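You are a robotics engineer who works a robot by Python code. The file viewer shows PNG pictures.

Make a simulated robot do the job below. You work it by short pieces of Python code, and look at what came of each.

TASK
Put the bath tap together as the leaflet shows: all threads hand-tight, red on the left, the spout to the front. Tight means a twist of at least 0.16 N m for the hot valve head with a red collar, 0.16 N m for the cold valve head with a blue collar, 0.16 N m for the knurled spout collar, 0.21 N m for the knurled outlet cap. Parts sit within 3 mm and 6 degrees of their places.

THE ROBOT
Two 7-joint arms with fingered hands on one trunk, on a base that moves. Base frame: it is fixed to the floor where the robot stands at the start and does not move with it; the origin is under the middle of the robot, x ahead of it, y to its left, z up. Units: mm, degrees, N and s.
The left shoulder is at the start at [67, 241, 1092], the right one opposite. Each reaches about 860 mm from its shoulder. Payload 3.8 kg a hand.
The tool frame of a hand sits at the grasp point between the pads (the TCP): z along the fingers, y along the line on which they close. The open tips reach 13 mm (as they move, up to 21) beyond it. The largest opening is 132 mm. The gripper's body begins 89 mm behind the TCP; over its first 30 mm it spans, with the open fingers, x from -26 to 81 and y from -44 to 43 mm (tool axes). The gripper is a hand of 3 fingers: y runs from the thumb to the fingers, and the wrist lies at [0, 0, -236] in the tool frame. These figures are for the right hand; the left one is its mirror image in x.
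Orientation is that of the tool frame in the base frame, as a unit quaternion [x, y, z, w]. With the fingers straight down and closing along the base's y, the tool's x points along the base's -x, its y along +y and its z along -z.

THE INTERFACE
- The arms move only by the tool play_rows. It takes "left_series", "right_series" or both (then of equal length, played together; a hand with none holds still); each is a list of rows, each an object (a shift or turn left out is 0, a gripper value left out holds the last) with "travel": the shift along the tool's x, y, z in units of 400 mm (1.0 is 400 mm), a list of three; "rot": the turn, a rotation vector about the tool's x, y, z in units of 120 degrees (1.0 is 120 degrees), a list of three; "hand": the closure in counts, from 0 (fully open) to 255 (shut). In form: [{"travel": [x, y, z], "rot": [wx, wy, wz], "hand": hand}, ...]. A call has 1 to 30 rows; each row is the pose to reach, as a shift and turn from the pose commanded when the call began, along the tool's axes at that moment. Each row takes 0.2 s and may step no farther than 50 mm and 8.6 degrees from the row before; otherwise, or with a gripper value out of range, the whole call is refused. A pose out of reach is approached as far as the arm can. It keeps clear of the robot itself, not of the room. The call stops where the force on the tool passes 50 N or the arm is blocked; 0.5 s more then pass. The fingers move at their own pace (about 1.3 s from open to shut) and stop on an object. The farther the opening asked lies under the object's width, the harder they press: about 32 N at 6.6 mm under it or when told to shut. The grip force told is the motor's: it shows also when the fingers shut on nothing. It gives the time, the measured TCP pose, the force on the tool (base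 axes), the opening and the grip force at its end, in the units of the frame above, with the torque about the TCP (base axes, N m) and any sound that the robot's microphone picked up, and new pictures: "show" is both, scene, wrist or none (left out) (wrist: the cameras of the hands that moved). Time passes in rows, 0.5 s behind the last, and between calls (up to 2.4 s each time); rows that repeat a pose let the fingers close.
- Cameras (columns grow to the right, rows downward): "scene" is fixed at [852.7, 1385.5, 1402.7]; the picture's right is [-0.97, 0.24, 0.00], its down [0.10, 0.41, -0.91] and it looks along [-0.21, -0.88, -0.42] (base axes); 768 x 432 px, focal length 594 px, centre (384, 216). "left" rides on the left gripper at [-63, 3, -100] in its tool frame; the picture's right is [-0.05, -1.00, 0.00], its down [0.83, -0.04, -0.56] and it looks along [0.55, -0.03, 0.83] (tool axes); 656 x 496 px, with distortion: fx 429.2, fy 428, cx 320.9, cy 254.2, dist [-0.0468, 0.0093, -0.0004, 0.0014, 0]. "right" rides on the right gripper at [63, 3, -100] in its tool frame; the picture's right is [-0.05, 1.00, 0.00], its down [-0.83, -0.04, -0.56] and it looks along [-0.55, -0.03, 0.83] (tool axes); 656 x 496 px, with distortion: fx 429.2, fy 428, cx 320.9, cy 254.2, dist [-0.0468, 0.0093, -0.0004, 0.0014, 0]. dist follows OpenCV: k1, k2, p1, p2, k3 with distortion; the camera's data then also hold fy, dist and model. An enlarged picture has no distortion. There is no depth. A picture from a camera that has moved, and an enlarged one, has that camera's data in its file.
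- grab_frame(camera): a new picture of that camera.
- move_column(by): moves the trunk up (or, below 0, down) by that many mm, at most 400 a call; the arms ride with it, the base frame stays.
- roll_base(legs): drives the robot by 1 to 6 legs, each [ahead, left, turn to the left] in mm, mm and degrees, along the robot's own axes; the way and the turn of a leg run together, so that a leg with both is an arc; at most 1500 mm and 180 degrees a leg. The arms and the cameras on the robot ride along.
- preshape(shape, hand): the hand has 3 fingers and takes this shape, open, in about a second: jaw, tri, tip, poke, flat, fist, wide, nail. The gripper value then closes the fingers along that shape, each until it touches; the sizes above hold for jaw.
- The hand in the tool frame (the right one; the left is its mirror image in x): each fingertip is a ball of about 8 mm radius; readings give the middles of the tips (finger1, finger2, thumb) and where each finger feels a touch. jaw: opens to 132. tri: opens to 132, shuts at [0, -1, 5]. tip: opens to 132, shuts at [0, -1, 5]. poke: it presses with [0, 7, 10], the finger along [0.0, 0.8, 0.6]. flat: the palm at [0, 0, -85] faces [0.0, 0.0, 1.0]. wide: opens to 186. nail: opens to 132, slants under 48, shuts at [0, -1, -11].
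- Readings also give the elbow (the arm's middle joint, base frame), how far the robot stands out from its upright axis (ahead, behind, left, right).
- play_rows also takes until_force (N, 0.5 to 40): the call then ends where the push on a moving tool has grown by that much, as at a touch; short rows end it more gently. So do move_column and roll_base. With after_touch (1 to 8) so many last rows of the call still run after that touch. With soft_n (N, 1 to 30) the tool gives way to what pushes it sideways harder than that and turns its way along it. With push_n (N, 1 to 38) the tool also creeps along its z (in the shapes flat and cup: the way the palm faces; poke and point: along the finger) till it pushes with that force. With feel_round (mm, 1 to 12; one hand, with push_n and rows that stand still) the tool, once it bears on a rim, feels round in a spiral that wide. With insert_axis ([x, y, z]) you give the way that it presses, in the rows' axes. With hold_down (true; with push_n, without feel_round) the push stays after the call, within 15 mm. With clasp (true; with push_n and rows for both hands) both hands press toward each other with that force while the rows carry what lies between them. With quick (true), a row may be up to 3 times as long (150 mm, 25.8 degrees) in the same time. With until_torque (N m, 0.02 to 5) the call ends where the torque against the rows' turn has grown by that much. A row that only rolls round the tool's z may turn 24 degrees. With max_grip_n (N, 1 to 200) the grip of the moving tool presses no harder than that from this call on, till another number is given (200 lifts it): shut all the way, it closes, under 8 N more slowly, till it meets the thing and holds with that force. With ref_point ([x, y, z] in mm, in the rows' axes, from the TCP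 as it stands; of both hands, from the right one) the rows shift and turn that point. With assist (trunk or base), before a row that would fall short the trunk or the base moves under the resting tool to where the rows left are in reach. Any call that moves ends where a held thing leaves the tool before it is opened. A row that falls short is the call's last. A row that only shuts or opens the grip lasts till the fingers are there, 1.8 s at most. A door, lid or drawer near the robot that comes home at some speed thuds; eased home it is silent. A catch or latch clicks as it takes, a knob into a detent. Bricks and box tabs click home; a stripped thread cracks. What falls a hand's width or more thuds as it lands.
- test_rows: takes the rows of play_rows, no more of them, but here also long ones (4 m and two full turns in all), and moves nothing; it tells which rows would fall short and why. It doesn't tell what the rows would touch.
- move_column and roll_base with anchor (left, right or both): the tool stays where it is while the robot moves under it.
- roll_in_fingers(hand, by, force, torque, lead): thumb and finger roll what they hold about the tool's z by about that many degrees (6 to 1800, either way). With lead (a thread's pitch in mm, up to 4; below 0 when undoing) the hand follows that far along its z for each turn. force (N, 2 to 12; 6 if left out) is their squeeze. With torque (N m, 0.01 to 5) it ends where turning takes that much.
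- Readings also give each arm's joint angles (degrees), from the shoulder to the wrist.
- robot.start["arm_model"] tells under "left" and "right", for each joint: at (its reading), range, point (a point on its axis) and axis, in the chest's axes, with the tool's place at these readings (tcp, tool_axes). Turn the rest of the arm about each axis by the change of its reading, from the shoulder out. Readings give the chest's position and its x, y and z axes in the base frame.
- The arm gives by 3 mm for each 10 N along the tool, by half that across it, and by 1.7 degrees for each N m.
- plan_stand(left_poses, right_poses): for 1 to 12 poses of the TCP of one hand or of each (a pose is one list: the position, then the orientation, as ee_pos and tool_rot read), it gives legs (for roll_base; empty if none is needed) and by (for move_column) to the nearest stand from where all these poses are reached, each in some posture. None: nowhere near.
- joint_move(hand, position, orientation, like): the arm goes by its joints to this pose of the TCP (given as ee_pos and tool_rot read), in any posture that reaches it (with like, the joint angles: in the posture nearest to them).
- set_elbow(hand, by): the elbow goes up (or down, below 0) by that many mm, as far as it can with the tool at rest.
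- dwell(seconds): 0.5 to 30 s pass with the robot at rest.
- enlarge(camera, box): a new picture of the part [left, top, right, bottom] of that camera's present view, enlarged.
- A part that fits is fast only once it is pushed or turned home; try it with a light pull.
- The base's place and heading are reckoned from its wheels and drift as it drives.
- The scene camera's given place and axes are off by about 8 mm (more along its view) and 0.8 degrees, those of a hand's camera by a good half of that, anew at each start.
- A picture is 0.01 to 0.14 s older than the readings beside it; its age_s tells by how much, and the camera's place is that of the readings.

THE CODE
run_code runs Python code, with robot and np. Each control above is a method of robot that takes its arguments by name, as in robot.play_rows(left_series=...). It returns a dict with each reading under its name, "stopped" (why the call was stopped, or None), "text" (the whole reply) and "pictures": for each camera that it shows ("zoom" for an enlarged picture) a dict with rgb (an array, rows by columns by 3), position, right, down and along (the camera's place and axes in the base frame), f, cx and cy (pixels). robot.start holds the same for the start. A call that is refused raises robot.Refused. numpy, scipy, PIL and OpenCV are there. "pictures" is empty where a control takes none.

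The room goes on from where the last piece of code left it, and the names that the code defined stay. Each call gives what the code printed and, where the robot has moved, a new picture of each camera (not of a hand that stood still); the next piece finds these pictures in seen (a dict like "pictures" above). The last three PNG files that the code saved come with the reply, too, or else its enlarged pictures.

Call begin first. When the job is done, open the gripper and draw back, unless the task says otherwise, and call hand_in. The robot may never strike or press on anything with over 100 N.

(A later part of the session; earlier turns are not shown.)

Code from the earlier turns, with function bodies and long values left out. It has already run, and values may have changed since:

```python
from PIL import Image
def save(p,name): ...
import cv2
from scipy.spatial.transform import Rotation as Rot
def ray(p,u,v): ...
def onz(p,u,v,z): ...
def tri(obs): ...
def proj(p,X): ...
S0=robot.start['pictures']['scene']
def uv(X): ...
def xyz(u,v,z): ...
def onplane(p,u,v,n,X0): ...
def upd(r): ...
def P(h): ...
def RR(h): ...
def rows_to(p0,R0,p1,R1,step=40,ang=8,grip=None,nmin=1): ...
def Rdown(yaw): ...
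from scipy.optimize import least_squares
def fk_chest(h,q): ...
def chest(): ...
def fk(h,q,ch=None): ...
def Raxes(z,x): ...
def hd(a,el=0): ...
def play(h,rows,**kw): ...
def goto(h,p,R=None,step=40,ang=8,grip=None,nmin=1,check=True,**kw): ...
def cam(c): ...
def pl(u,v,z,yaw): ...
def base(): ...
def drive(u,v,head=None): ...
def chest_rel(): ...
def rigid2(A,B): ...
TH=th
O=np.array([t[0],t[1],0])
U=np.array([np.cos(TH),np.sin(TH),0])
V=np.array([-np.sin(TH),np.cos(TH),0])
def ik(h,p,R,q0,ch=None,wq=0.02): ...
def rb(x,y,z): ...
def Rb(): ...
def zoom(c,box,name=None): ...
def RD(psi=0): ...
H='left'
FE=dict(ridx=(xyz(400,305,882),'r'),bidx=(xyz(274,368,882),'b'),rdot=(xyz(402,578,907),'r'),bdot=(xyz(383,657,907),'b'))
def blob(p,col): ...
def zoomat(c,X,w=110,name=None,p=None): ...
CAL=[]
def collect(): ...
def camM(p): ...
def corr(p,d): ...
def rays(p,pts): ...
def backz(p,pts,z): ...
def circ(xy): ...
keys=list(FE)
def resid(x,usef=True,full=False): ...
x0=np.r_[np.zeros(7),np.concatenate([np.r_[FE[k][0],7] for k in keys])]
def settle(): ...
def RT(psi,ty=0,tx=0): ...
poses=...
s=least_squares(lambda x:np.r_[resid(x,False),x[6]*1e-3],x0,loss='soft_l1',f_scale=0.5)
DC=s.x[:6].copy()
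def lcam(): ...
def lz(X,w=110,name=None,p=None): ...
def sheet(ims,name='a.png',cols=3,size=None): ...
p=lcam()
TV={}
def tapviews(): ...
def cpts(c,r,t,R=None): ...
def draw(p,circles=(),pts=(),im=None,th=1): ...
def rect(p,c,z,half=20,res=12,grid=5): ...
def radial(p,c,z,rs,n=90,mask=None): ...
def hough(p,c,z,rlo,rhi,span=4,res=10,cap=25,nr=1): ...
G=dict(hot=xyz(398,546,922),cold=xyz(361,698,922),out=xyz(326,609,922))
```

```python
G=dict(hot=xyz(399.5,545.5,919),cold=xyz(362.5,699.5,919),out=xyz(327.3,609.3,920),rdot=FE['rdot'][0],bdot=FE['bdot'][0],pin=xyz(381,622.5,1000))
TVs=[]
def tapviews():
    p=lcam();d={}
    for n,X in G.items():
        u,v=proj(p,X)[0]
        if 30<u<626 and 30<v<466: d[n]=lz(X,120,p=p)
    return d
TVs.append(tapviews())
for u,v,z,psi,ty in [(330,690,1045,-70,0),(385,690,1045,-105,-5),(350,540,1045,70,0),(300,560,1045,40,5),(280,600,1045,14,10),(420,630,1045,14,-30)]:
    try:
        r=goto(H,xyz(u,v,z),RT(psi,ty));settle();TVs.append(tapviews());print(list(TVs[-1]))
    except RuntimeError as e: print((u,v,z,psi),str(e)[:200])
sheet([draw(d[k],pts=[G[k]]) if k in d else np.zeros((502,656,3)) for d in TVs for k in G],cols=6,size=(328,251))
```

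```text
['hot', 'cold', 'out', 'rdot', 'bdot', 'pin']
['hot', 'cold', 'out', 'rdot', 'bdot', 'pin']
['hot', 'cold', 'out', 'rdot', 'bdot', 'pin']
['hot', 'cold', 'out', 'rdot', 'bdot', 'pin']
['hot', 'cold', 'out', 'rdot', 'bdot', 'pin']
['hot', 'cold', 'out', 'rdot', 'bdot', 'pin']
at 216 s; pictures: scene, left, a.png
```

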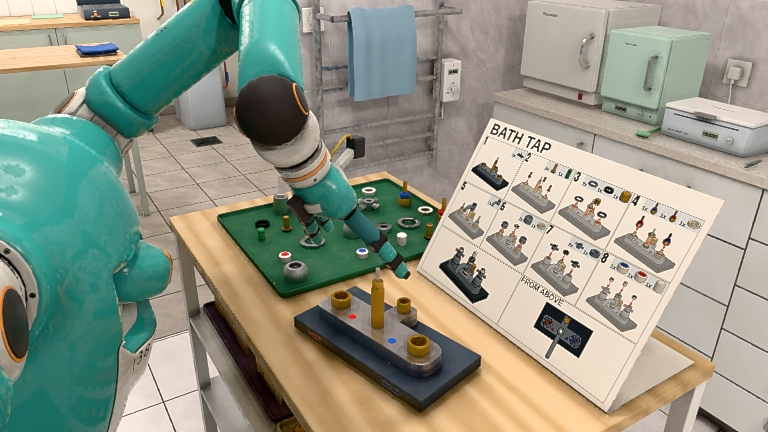

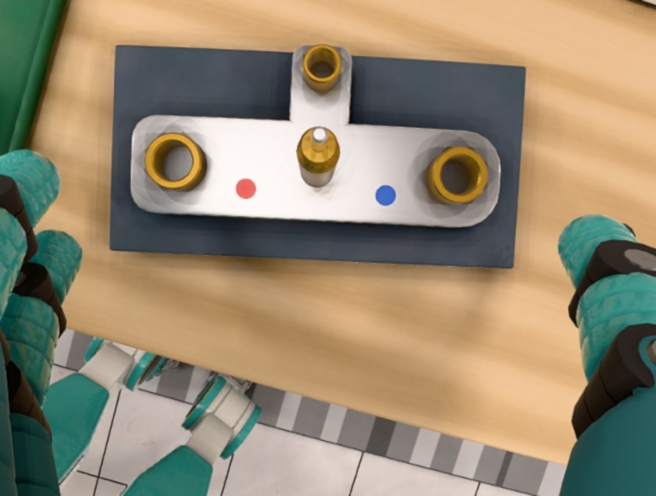

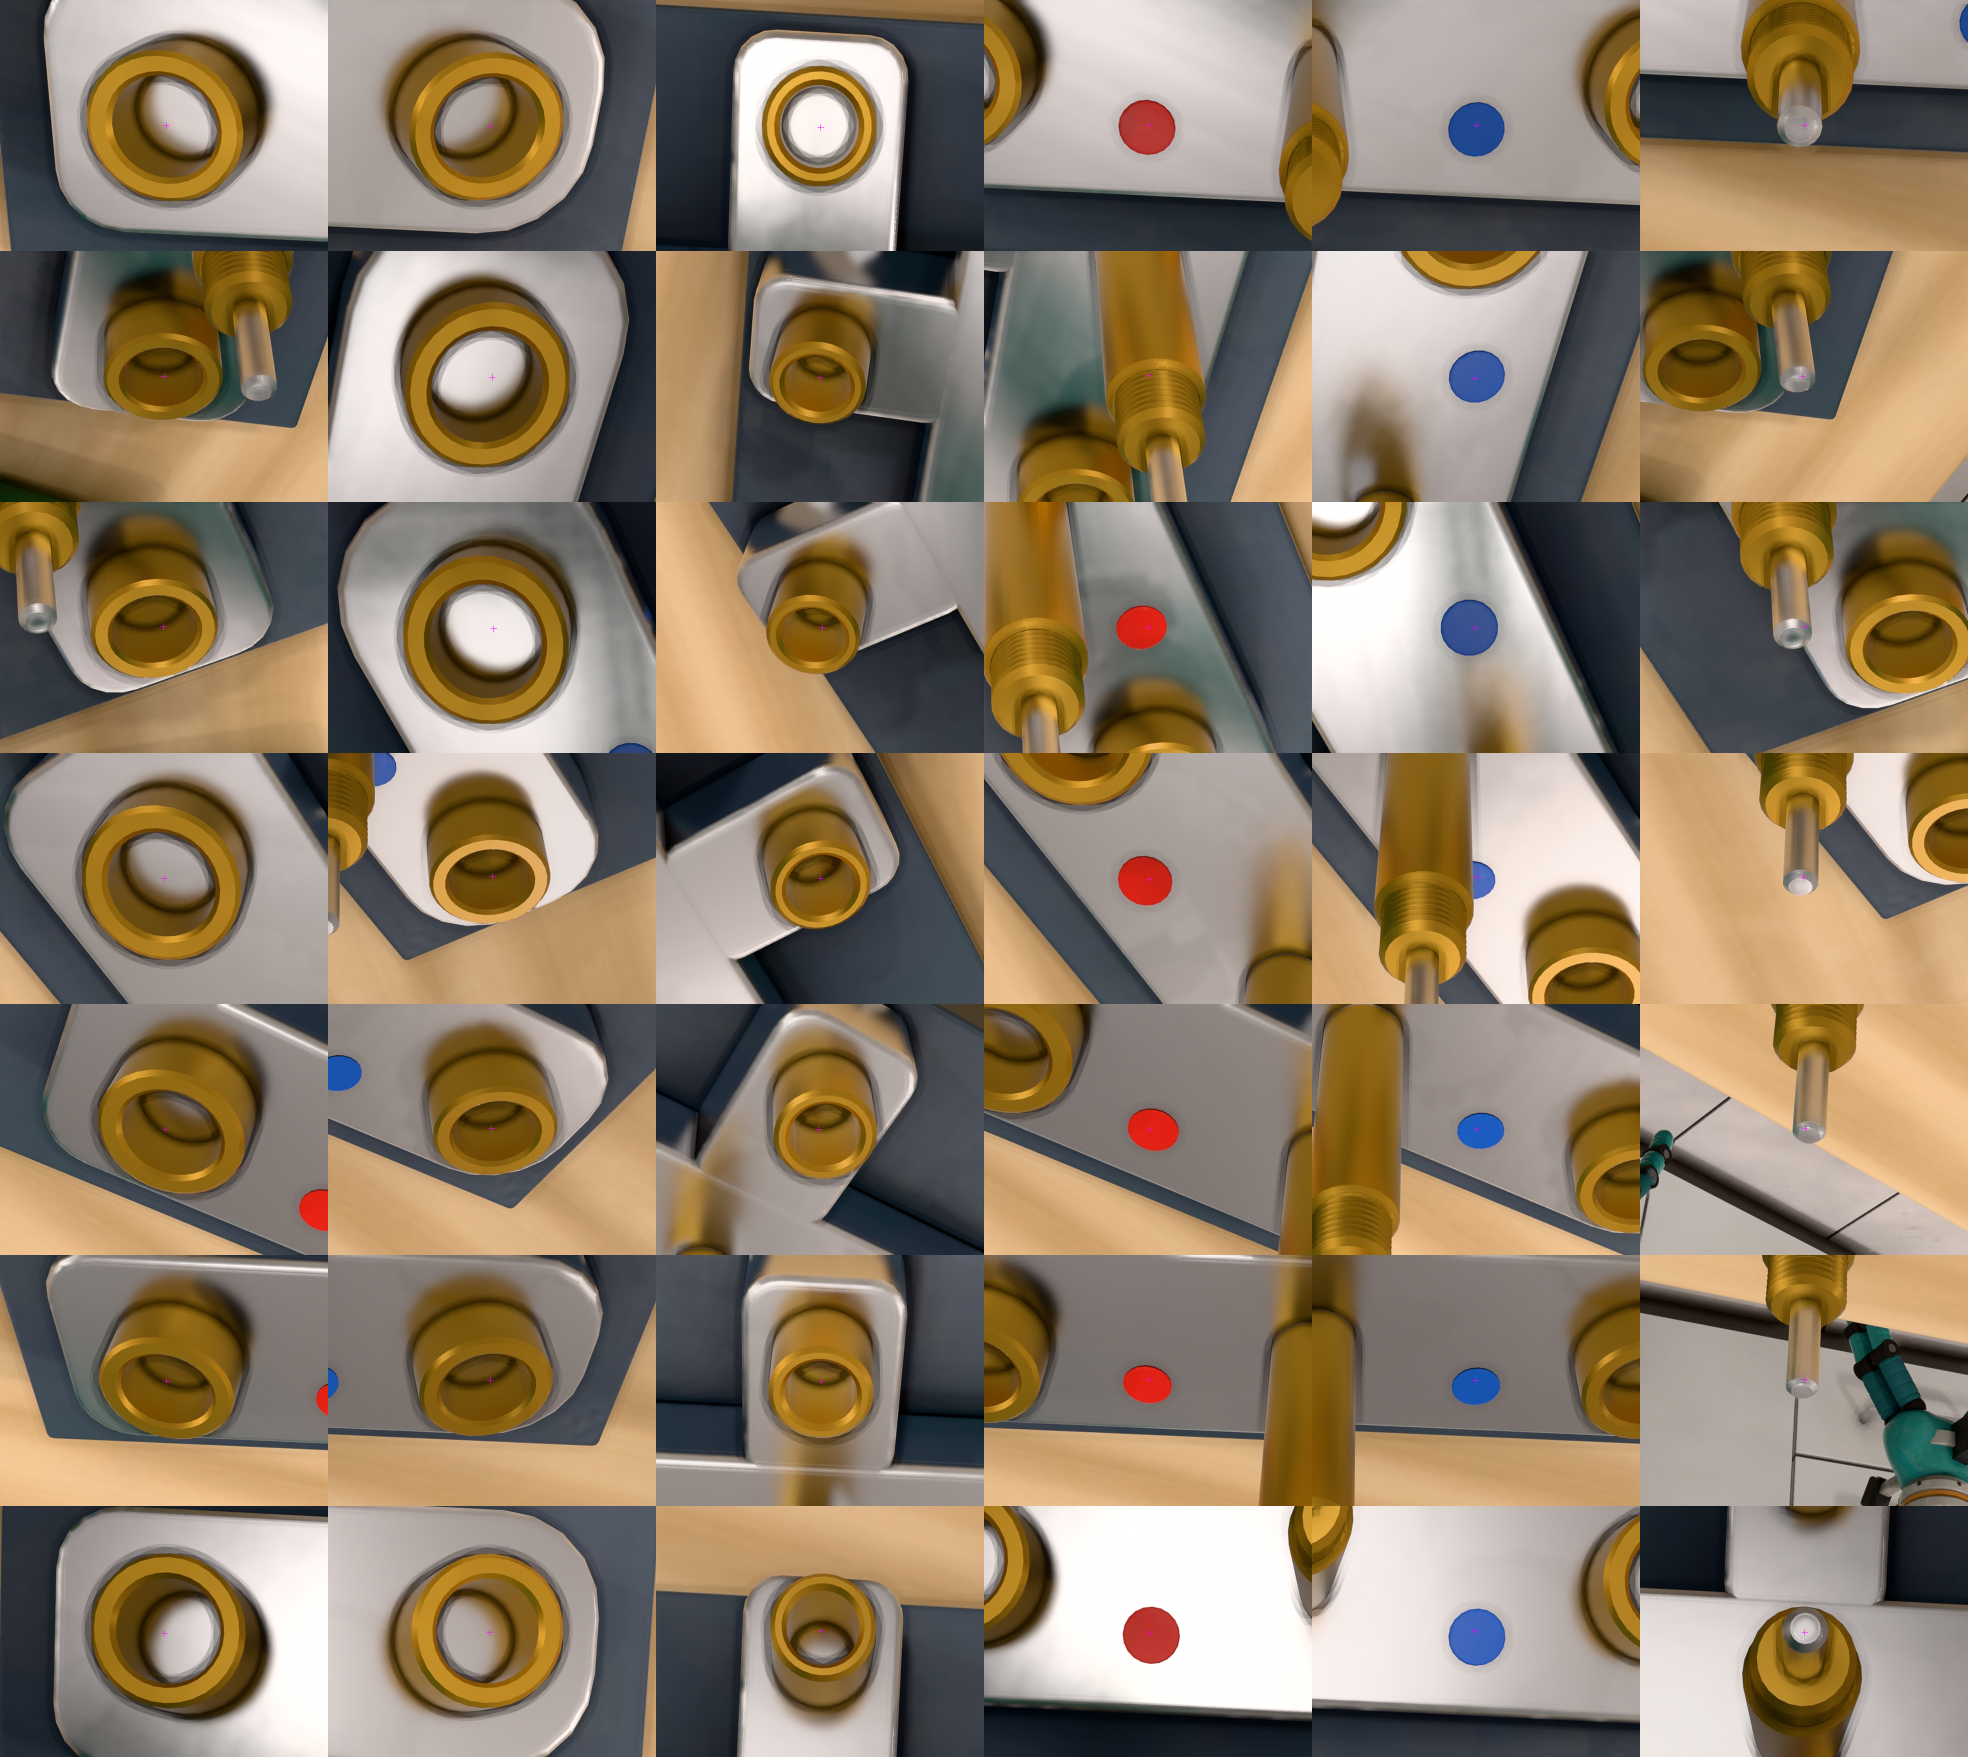

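```python
def pj(p,X):
    Xc=np.asarray(X,float)-np.array(p['position']);a=Xc@np.array(p['along'])
    return np.stack([p['cx']+p['f']*(Xc@np.array(p['right']))/a,p['cy']+p['f']*(Xc@np.array(p['down']))/a],-1)
def grads(p,sig=1.3):
    if 'gx' not in p:
        im=cv2.GaussianBlur(p['rgb'].astype(np.float32),(0,0),sig)
        p['gx']=cv2.Sobel(im,cv2.CV_32F,1,0)/8;p['gy']=cv2.Sobel(im,cv2.CV_32F,0,1)/8
    return p['gx'],p['gy']
def fitc(p,c,model,span=3,cap=5,R=None,n=72):
    """model: list of (r,dz[,a0,a1]); arcs in degrees from the direction toward the camera. Shifts c in the horizontal plane."""
    gx,gy=grads(p);c=np.array(c,float);d=np.array(p['position'])-c
    if R is not None: d=R.T@d
    a0=np.arctan2(d[1],d[0]);Xs=[];Ts=[]
    for m in model:
        lo,hi=(m[2],m[3]) if len(m)>2 else (0,360)
        t=a0+np.radians(np.arange(lo,hi,360/n));o=np.array([0,0,m[1]])
        A=cpts(o,m[0],t);B=cpts(o,m[0],t+0.01)
        if R is not None: A=A@R.T;B=B@R.T
        Xs.append(A);Ts.append(B)
    Xs=np.vstack(Xs);Ts=np.vstack(Ts)
    tg=pj(p,c+Ts)-pj(p,c+Xs);nn=np.stack([tg[:,1],-tg[:,0]],1);nn/=np.linalg.norm(nn,axis=1,keepdims=True)
    def sc(offs):
        q=pj(p,c+offs[:,None,:]+Xs[None]).astype(np.float32)
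        g=cv2.remap(gx,q[...,0],q[...,1],cv2.INTER_LINEAR)*nn[None,:,:1]+cv2.remap(gy,q[...,0],q[...,1],cv2.INTER_LINEAR)*nn[None,:,1:]
        g=np.linalg.norm(g,axis=2);return (g/(g+cap)).mean(1)
    best=np.zeros(3)
    for st_,sp in ((0.12,span),(0.03,0.15)):
        g=np.arange(-sp,sp+1e-6,st_);offs=best+np.array([[a,b,0] for a in g for b in g]);s_=np.concatenate([sc(offs[i:i+4000]) for i in range(0,len(offs),4000)]);best=offs[np.argmax(s_)]
    return c+best,float(s_.max())
MSEAT=[(11.6,0),(14.7,0),(10.4,-1.2),(15.8,-1.0,100,260)]
MOUT=[(8.3,0),(9.65,0),(7.25,-1),(10.6,-1,100,260)]
pinpx=[(1799,127),(1797,382),(1793,638),(1800,887),(1809,1135),(1802,1390),(1804,1628)]
OB=[];tiles=[]
for j,d in enumerate(TVs):
    for k in G:
        p=d[k]
        if k in('hot','cold','out'):
            m=MOUT if k=='out' else MSEAT
            c,sc=fitc(p,G[k],m,3.5);OB.append((j,k,pj(p,c)));tiles.append(draw(p,[(c+[0,0,a[1]],a[0]) for a in m]))
        elif k=='pin': OB.append((j,k,np.array([(pinpx[j][0]-1640)*2.,(pinpx[j][1]-251*j)*2.])))
        elif (j,k) not in [(1,'rdot'),(3,'bdot')]:
            b=blob(p,k[0])
            if b is not None:
                c,_=circ(backz(p,b[2],G[k][2])[:,:2]);OB.append((j,k,pj(p,np.r_[c,G[k][2]])))
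gk=list(G)
def res2(x):
    out=[]
    for j,k,q in OB:
        p=corr(TVs[j][k],x[18+6*j:24+6*j]);X=x[3*gk.index(k):][:3]
        out+=list((pj(p,X)-q)/(4 if k=='pin' else 1.5))
    pr=x[18:].reshape(-1,6)/np.array([.6,.6,.6,.1,.1,.1]);return np.r_[out,pr.ravel()]
s2=least_squares(res2,np.r_[np.concatenate([G[k] for k in gk]),np.zeros(6*len(TVs))],loss='soft_l1')
for i,k in enumerate(gk): G[k]=s2.x[3*i:3*i+3];print(k,uv(G[k]))
print(s2.x[18:].reshape(-1,6));print(np.round(s2.fun[:2*len(OB)],1))
print(np.linalg.norm(G['hot']-G['cold']),np.linalg.norm(G['rdot']-G['bdot']),uv((G['hot']+G['cold'])/2),np.linalg.norm((G['hot']+G['cold'])[:2]/2-G['out'][:2]))
sheet(tiles[3:15],cols=3,size=(492,376))
```

```text
hot [398.71 546.22 922.39]
cold [362.16 697.71 922.71]
out [327.01 609.15 924.38]
rdot [401.45 585.97 908.76]
bdot [382.71 663.67 908.94]
pin [ 380.3   621.9  1002.12]
[[ 0.24 -0.15  0.19  0.05  0.   -0.02]
 [ 0.07  0.33 -0.54 -0.03 -0.01  0.04]
 [ 0.9  -0.01 -0.7  -0.02  0.12  0.01]
 [ 0.78 -0.2   0.58 -0.    0.04  0.02]
 [-0.53  0.1   0.52 -0.   -0.11  0.  ]
 [-0.07 -0.54  0.03  0.06  0.03  0.03]
 [-0.22 -0.46 -0.42  0.04 -0.02 -0.11]]
[ 0.   0.1 -0.2 -0.2  0.1  0.   0.  -0.1  0.  -0.2  0.3  0.5 -0.2  0.1  0.3 -0.  -0.3 -0.1  0.1  0.   0.2  0.5  0.3  0.2 -0.1 -0.2 -0.2 -0.1  0.2  0.2  0.1 -0.  -0.
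 -0.1  0.3 -0.1 -0.1  0.1 -0.2  0.2  0.1  0.   0.4 -1.   0.1  0.  -0.4 -0.1  0.   0.2  0.1  0.  -0.2 -0.   0.2 -0.1  0.3 -0.2  0.   0.2 -0.4 -0.2  0.2 -0.2  0.1  0.1
 -0.4  0.2 -0.2  0.2  0.2 -0.4 -0.1  0.1 -0.1  0.1  0.1 -0.1  0.1 -0.1]
155.83624632271827 79.92661939599701 [380.43 621.96 922.55] 54.939950752695786
at 216 s; pictures: a.png
```

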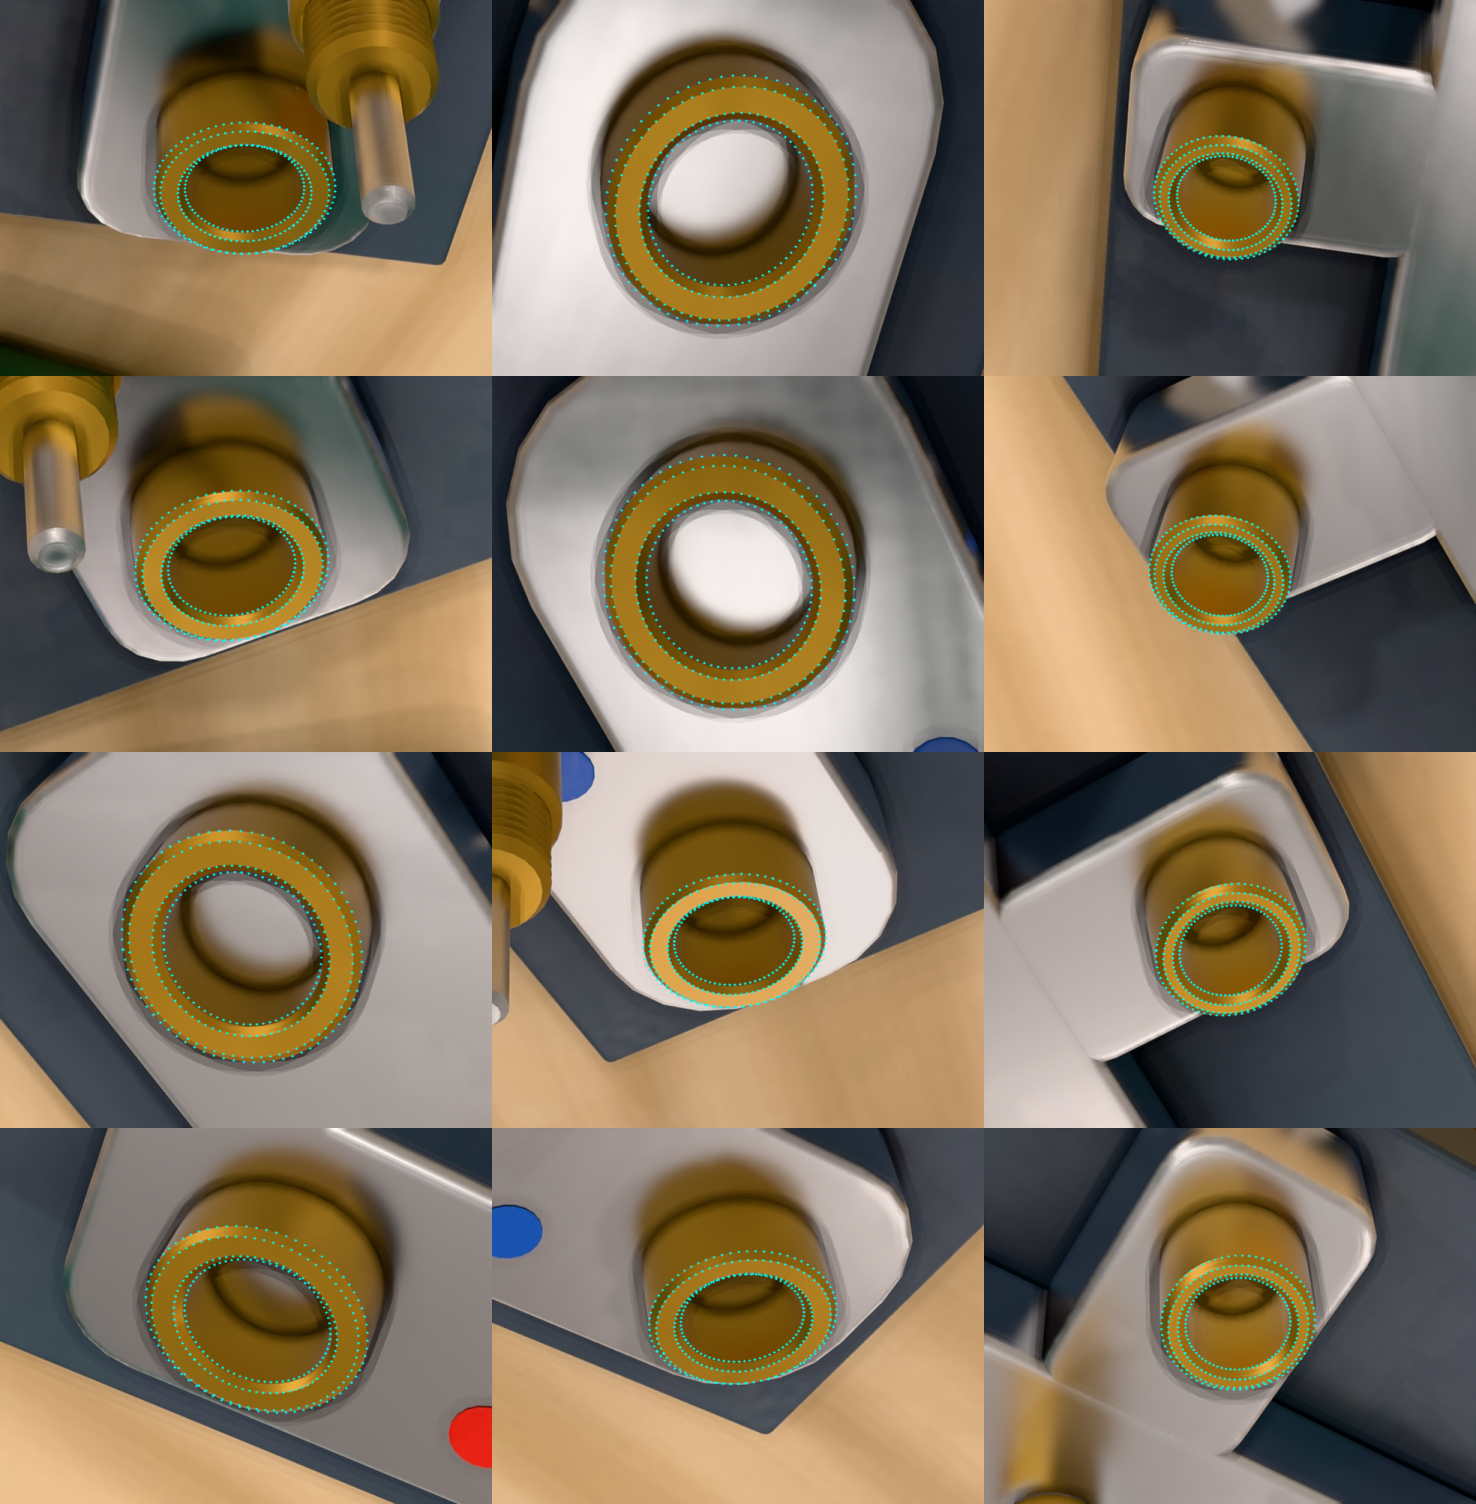

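```python
r=goto(H,xyz(330,480,1100),RD(0))
r=goto(H,xyz(200,250,1100),RD(0))
TH0=np.radians(17.5);O0=np.array([515.,6,0])
def xf(p,x):
    q=dict(p);R=Rot.from_rotvec(np.radians(x[3:6])).as_matrix();q['position']=np.array(p['position'])+x[:3]
    q['right'],q['down'],q['along']=(R@camM(p)).T
    return q
Rz_=Rot.from_euler('z',TH-TH0)
XS=np.r_[O+Rz_.apply(S0['position']-O0)-S0['position'],0,0,np.degrees(TH-TH0)]
def sz(X,w=128,name=None):
    u,v=proj(xf(S0,XS),X)[0];h=w*432/768
    return xf(zoom('scene',[u-w/2,v-h/2,u+w/2,v+h/2],name),XS)
F2=dict(G);F2['ridx']=FE['ridx'][0];F2['bidx']=FE['bidx'][0]
SZ={k:sz(X) for k,X in F2.items()}
sheet([draw(SZ[k],pts=[F2[k]]) for k in F2],cols=2,size=(768,432))
```

```text
at 219 s; pictures: scene, left, a.png
```

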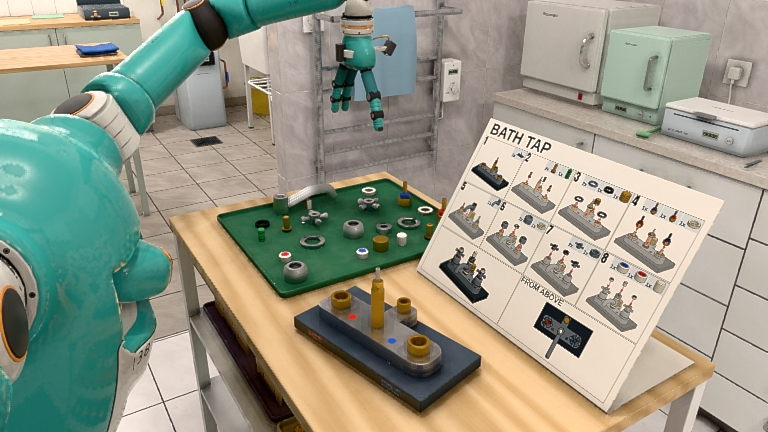

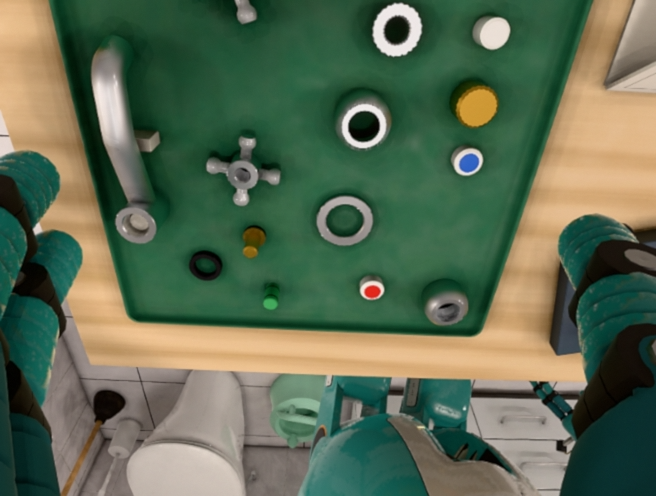

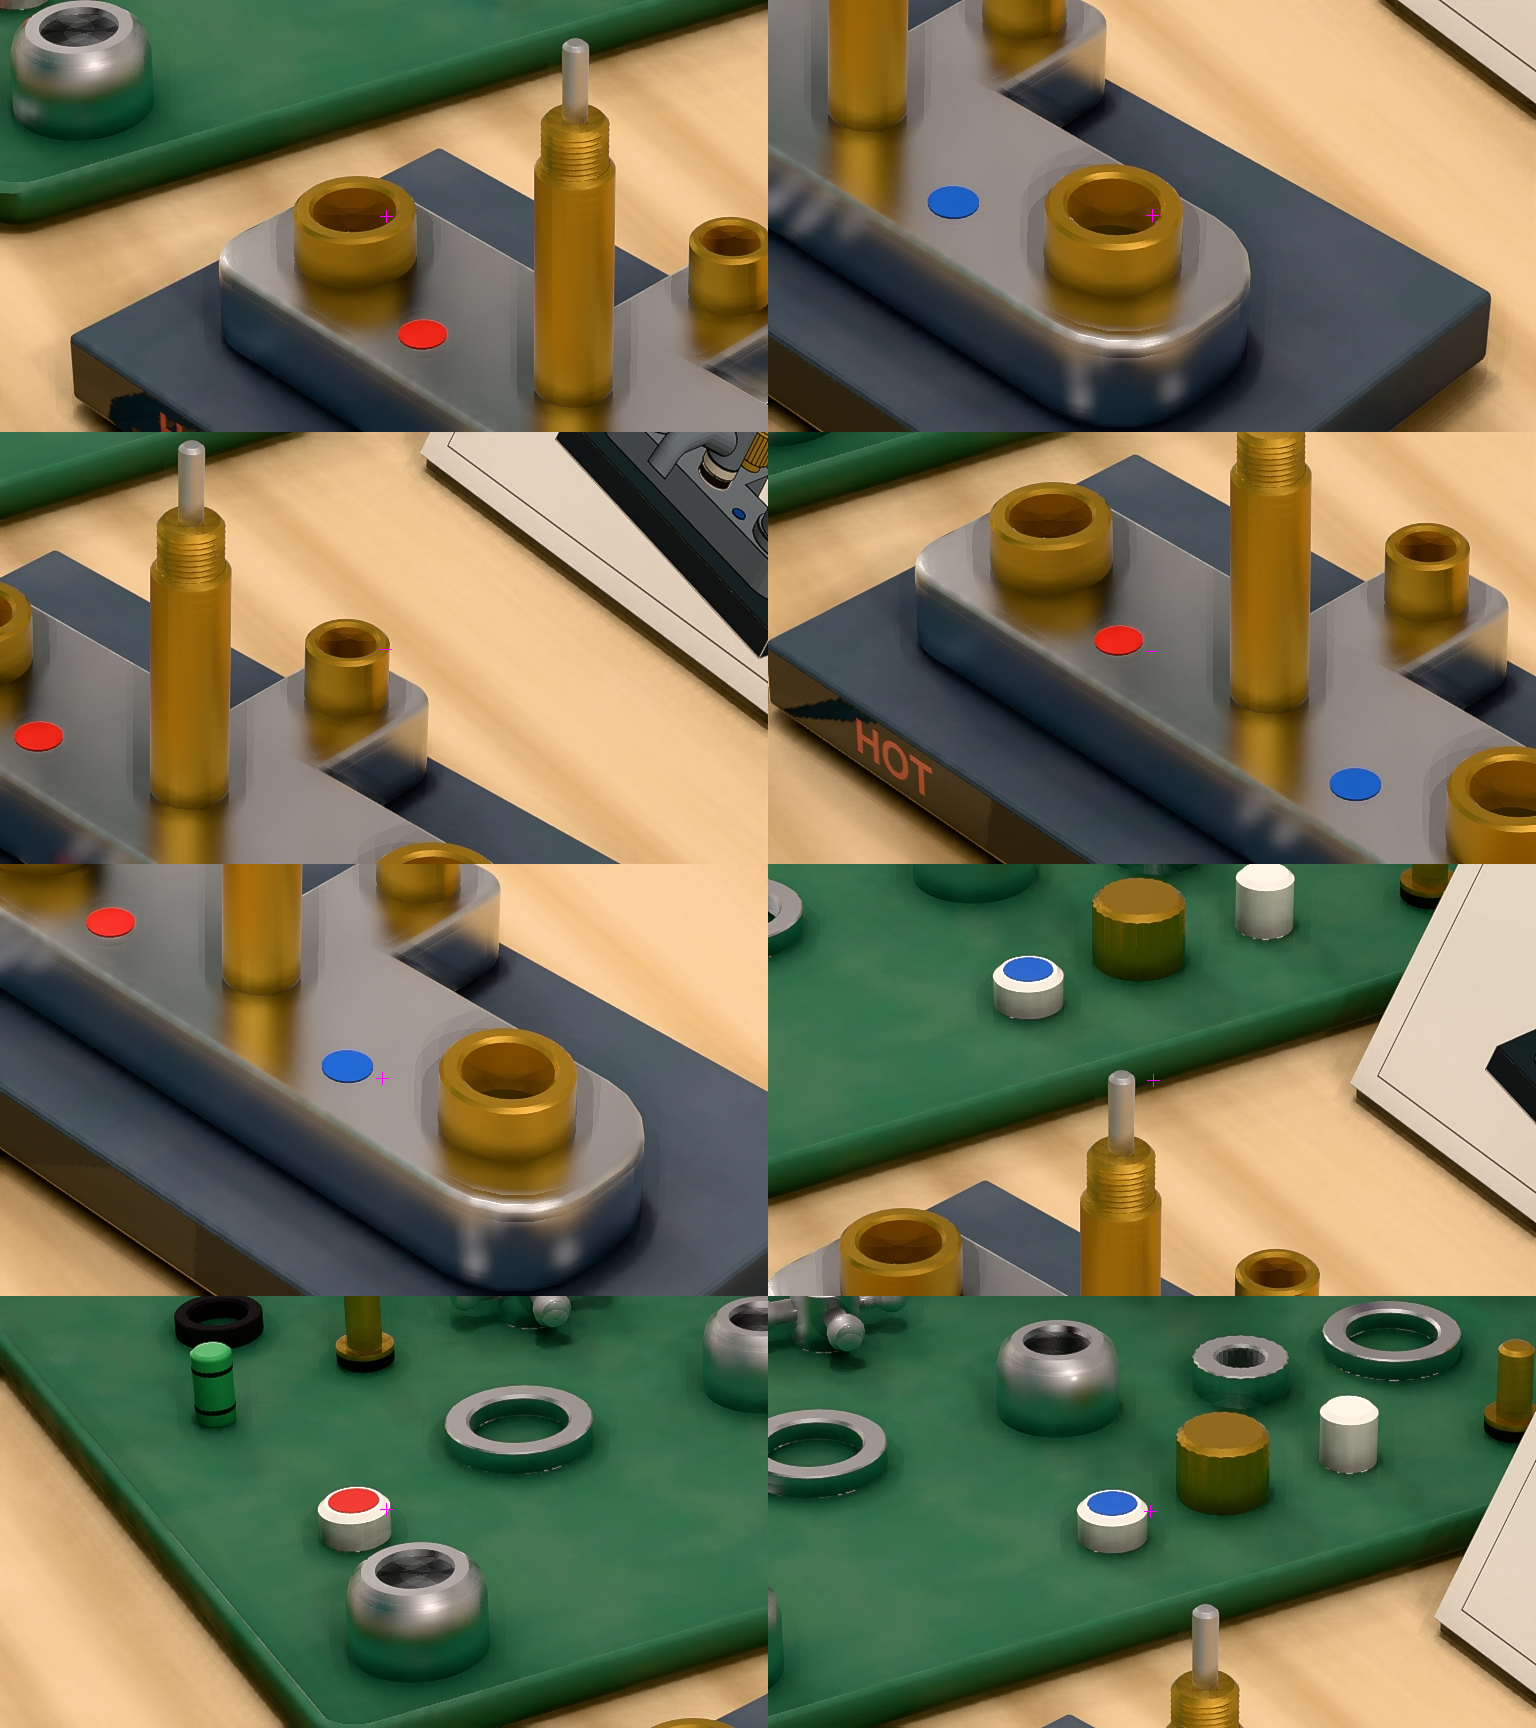

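```python
pk=dict(hot=(354.5,208),cold=(345,203),out=(347,208),rdot=(350.5,208),bdot=(347,202),pin=(353.5,213),ridx=(353.5,204),bidx=(344,207))
def f(x): return np.r_[np.concatenate([pj(xf(SZ[k],x),F2[k])-np.array(pk[k]) for k in pk]),x[:3]/30]
s3=least_squares(f,np.zeros(6));print(s3.x,s3.fun)
XS=np.r_[XS[:3]+s3.x[:3],np.degrees((Rot.from_rotvec(np.radians(s3.x[3:]))*Rot.from_rotvec(np.radians(XS[3:]))).as_rotvec())]
SC=xf(S0,XS)
TOP=dict(w1=(369,190,6),h1=(369,200,18),blue=(405,181,50),w2=(426,209,6),red=(443,198,50),j1=(429,225,27),ring1=(409,222,7),collar=(384,226.5,10),knob=(402,235,20),cap=(381,239,22),shr1=(353,223,24),bidx=(362,251,12),ring2=(312,240,7),h2=(314,213,18),j2=(286,217,27),oring=(262,223,6),green=(261,229,24),ridx=(285,254,12),shr2=(295,265,24),spout=(281,196,35))
PT={k:onz(SC,a,b,866+h) for k,(a,b,h) in TOP.items()}
for k in PT: print(k,uv(PT[k]))
PV={k:[] for k in PT}
def survey(keys_,w=120):
    p=lcam();got=[]
    for k in keys_:
        u,v=proj(p,PT[k])[0]
        if (PT[k]-p['position'])@p['along']>50 and 100<u<545 and 35<v<420: PV[k].append(lz(PT[k]-[0,0,4],w,p=p));got.append(k)
    return got
for u,v,z,psi in [(130,160,1000,0),(110,300,1000,-10),(240,320,1000,0),(240,150,1000,0),(370,330,1000,-20),(360,170,1000,-20)]:
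    try:
        r=goto(H,xyz(u,v,z),RD(psi));settle();print(survey(PT))
    except RuntimeError as e: print((u,v,z,psi),str(e)[:200])
print({k:len(v) for k,v in PV.items()})
def steep(k): return max(PV[k],key=lambda p:(p['position']-PT[k])[2]/np.linalg.norm(p['position']-PT[k]))
sheet([draw(steep(k),pts=[PT[k]]) for k in PT if PV[k]],cols=5,size=(394,301))
```

```text
[ 8.81  9.48 12.33  0.53  0.48 -0.78] [-0.18 -0.7   0.21 -0.03 -0.13  0.29  0.13  0.49 -0.16 -0.11  0.05  0.02  0.1   0.23 -0.02 -0.19  0.29  0.32  0.41]
w1 [ 93.5  112.95 872.  ]
h1 [136.89 186.32 884.  ]
blue [ 50.66 199.04 916.  ]
w2 [ 40.36 268.51 872.  ]
red [ 34.66 318.75 916.  ]
j1 [107.09 370.58 893.  ]
ring1 [110.17 305.13 873.  ]
collar [169.45 301.5  876.  ]
knob [169.71 368.1  886.  ]
cap [215.72 364.7  888.  ]
shr1 [229.72 280.06 890.  ]
bidx [261.72 371.54 878.  ]
ring2 [318.85 274.78 873.  ]
h2 [270.89 185.66 884.  ]
j2 [336.3  191.54 893.  ]
oring [373.94 151.59 872.  ]
green [397.94 211.31 890.  ]
ridx [389.93 308.41 878.  ]
shr2 [398.78 374.43 890.  ]
spout [309.53 104.08 901.  ]
['h1', 'shr1', 'ring2', 'h2', 'j2', 'oring', 'spout']
['h1', 'j1', 'ring1', 'collar', 'knob', 'cap', 'shr1', 'bidx', 'ring2', 'h2']
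['cap', 'shr1', 'bidx', 'ring2', 'green', 'ridx', 'shr2']
['ring2', 'h2', 'j2', 'oring', 'green', 'ridx', 'spout']
['ring2', 'green', 'ridx', 'shr2']
['j2', 'oring', 'green', 'spout']
{'w1': 0, 'h1': 2, 'blue': 0, 'w2': 0, 'red': 0, 'j1': 1, 'ring1': 1, 'collar': 1, 'knob': 1, 'cap': 2, 'shr1': 3, 'bidx': 2, 'ring2': 5, 'h2': 3, 'j2': 3, 'oring': 3, 'green': 4, 'ridx': 3, 'shr2': 2, 'spout': 3}
at 230 s; pictures: scene, left, a.png
```

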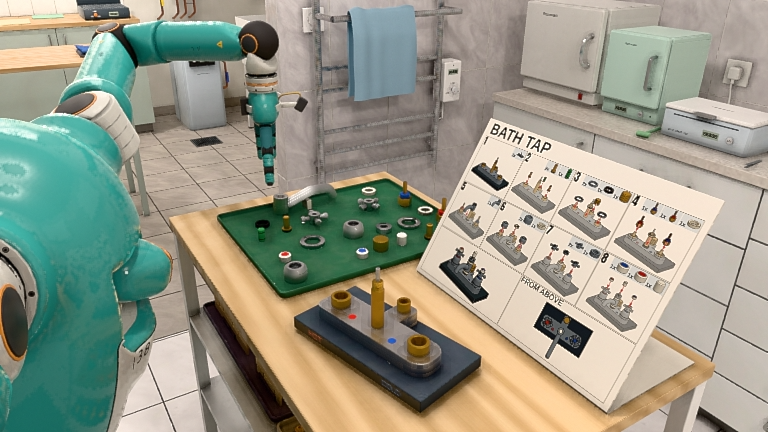

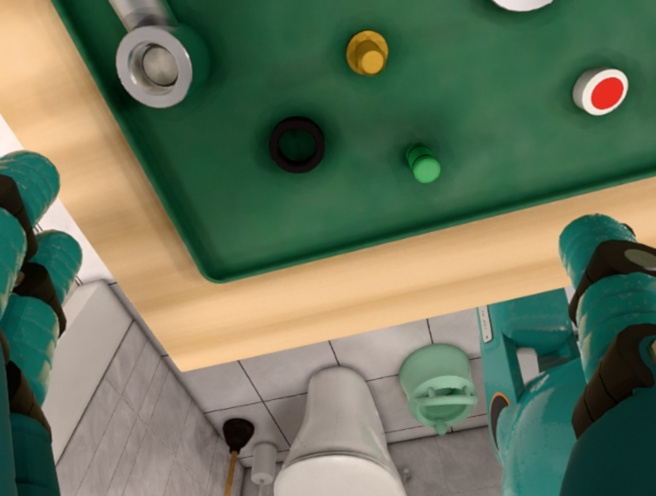

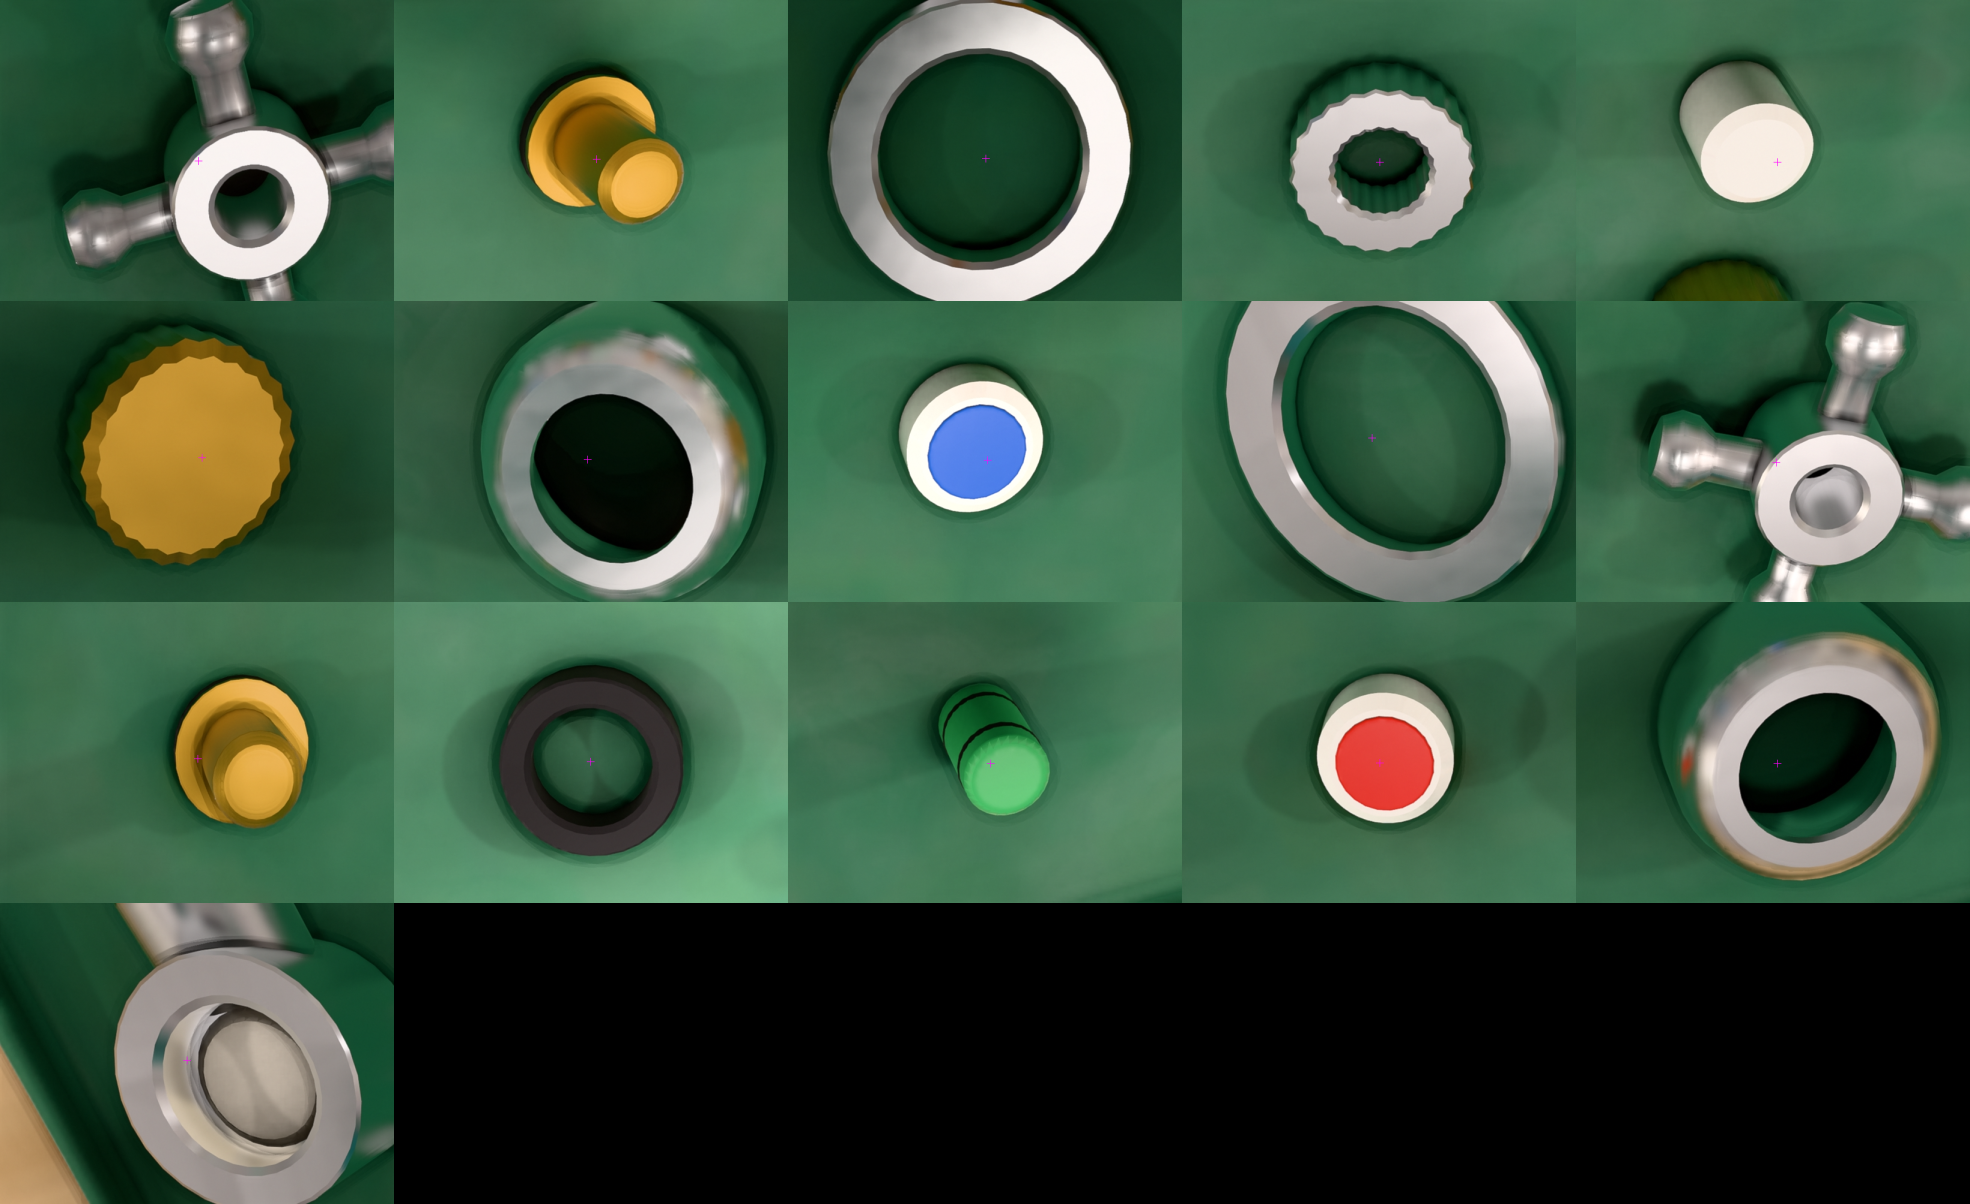

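```python
lp=dict(h1=(252,204),j1=(249,182),ring1=(192,159),collar=(200,172),knob=(182,156),cap=(190,155),shr1=(218,177),ring2=(212,127),h2=(254,198),j2=(259,181),oring=(198,166),green=(217,174),shr2=(241,166),spout=(238,184))
for k,(a,b) in lp.items():
    X,e=tri([(steep(k),a*656/394,b*502/301),(SC,*TOP[k][:2])]);PT[k]=X;print(k,uv(X),e)
PT['ridx']=FE['ridx'][0];PT['bidx']=FE['bidx'][0]
def ruler(p,X,z0=865,z1=925,rad=25):
    im=draw(p);rt=np.array(p['right']).copy();rt[2]=0;rt/=np.linalg.norm(rt)
    for z in range(z0,z1+1,5):
        a=pj(p,np.array([X[0],X[1],z]));cv2.line(im,(int(a[0]-4),int(round(a[1]))),(int(a[0]+4),int(round(a[1]))),(255,0,255),1)
        if z%10==0: cv2.putText(im,str(z),(int(a[0]+rad*3.5),int(a[1]+4)),0,0.35,(255,255,0),1)
    return im
tiles=[];SV={}
for k in PT:
    p=sz(np.array([*PT[k][:2],885 if k not in('blue','red') else 895]),128);SV[k]=p
    im=ruler(p,PT[k]);tiles.append(cv2.resize(im[116:316,264:504],(480,400),interpolation=cv2.INTER_CUBIC))
sheet(tiles,cols=4)
```

```text
h1 [141.75 194.55 888.22] [0.0, 0.0]
j1 [110.66 376.12 896.21] [0.5, 0.5]
ring1 [110.02 304.4  872.75] [0.3, 0.3]
collar [170.51 302.1  876.84] [0.6, 0.6]
knob [168.49 365.49 884.67] [0.5, 0.5]
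cap [215.34 363.34 887.29] [0.4, 0.4]
shr1 [231.7  283.7  892.02] [0.0, 0.0]
ring2 [319.48 278.48 874.69] [1.0, 1.0]
h2 [274.89 194.32 888.45] [0.0, 0.0]
j2 [340.17 198.87 897.04] [0.9, 0.9]
oring [374.49 151.76 872.37] [0.5, 0.5]
green [399.32 213.28 891.43] [0.7, 0.7]
shr2 [400.42 379.41 892.86] [0.4, 0.4]
spout [313.36 110.91 904.62] [1.1, 1.1]
at 230 s; pictures: a.png
```

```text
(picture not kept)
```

```python
ZT=866.0
HT=dict(j1=30.5,j2=30.5,green=25,ring1=7,ring2=7,oring=6.5,cap=22,collar=11,knob=19.5,shr1=26,shr2=26,h1=22,h2=22,spout=38,w1=7,w2=7,blue=62,red=62,ridx=12.3,bidx=12.3)
RG=dict(j1=(3,8),j2=(3,8),green=(3,8),ring1=(14,25),ring2=(14,25),oring=(8,17),cap=(10,17),collar=(5,18),knob=(5,11),shr1=(9,18),shr2=(9,18),h1=(3,13),h2=(3,13),spout=(8,17),ridx=(6,12))
for k in RG:
    for p in PV[k][:4]:
        z=ZT+HT[k];c0=onz(steep(k),*pj(steep(k),PT[k]),z)
        c,pk=hough(p,c0,z,*RG[k],span=2.4);d=p['position']-c
        print(k,uv(c),'%.0f deg'%np.degrees(np.arccos(d[2]/np.linalg.norm(d))),[a for a in pk if a[1]>0.55])
```

```text
j1 [110.6  376.49 896.5 ] 25 deg [(4.6, 1.0), (5.5, 0.59)]
j2 [338.94 200.01 896.5 ] 54 deg [(6.0, 0.94)]
j2 [340.37 198.91 896.5 ] 40 deg [(5.9, 0.99)]
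j2 [340.93 198.48 896.5 ] 11 deg [(4.0, 0.6), (4.6, 1.0), (6.0, 0.71)]
green [399.25 213.73 891.  ] 49 deg [(6.6, 0.95)]
green [400.15 214.   891.  ] 49 deg [(6.6, 0.97)]
green [399.05 214.66 891.  ] 38 deg [(6.2, 0.76), (6.6, 0.86)]
green [400.29 213.26 891.  ] 26 deg [(6.6, 0.96)]
ring1 [110.76 304.14 873.  ] 15 deg [(16.2, 0.99), (17.2, 1.0), (23.5, 0.94), (23.9, 0.91)]
ring2 [318.74 277.99 873.  ] 51 deg [(16.1, 1.0), (23.8, 0.66)]
ring2 [321.41 277.9  873.  ] 51 deg [(17.2, 0.9), (23.6, 0.88)]
ring2 [319.64 277.   873.  ] 32 deg [(16.3, 0.97), (24.0, 0.98)]
ring2 [320.04 277.2  873.  ] 41 deg [(16.2, 0.99), (23.9, 0.69)]
oring [374.55 153.25 872.5 ] 54 deg [(15.0, 0.92)]
oring [375.55 152.05 872.5 ] 41 deg [(9.8, 0.57), (15.0, 0.9)]
oring [375.05 151.35 872.5 ] 20 deg [(10.0, 0.8), (15.0, 0.77), (16.9, 0.68)]
cap [215.27 363.28 888.  ] 40 deg [(14.6, 0.93)]
cap [215.91 362.95 888.  ] 15 deg [(12.8, 0.97), (14.8, 0.56)]
collar [171.07 301.64 877.  ] 29 deg [(8.4, 1.0), (9.2, 0.58), (16.1, 0.96)]
knob [167.95 364.73 885.5 ] 32 deg [(9.4, 1.0)]
shr1 [231.34 284.4  892.  ] 45 deg [(11.5, 0.94), (15.5, 0.85)]
shr1 [232.63 284.5  892.  ] 42 deg [(11.5, 0.93), (15.5, 0.88)]
shr1 [232.1  283.63 892.  ] 16 deg [(11.6, 1.0), (15.5, 0.79), (16.5, 0.65)]
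shr2 [400.92 378.65 892.  ] 48 deg [(11.6, 0.87), (15.5, 0.9)]
shr2 [400.76 379.68 892.  ] 24 deg [(11.6, 1.0), (15.5, 0.95), (16.6, 0.64), (17.0, 0.68), (17.5, 0.69)]
h1 [142.19 194.48 888.  ] 20 deg [(5.4, 0.8), (6.5, 1.0), (11.4, 1.0)]
h1 [142.86 194.71 888.  ] 35 deg [(3.5, 0.66), (5.4, 0.77), (11.9, 0.98)]
h2 [274.29 195.52 888.  ] 45 deg [(6.4, 0.88), (11.5, 0.89), (12.2, 0.6)]
h2 [275.53 195.35 888.  ] 50 deg [(4.4, 0.67), (6.5, 0.87), (11.5, 0.9)]
h2 [275.49 194.42 888.  ] 27 deg [(5.2, 0.74), (5.6, 0.56), (6.5, 0.98), (11.4, 0.98)]
spout [314.76 111.96 904.  ] 53 deg [(9.4, 0.61), (11.3, 0.64), (16.2, 0.82)]
spout [315.48 110.52 904.  ] 36 deg [(9.7, 0.71), (11.3, 0.87), (16.0, 0.88)]
spout [314.46 110.23 904.  ] 22 deg [(8.6, 0.63), (10.0, 0.95), (16.0, 0.86)]
ridx [390.4  308.01 878.3 ] 43 deg [(7.9, 1.0)]
ridx [391.03 308.34 878.3 ] 51 deg [(8.0, 1.0)]
ridx [390.33 309.08 878.3 ] 22 deg [(7.9, 1.0), (11.5, 0.62), (11.7, 0.61)]
at 230 s; pictures: none, as the robot has not moved
```

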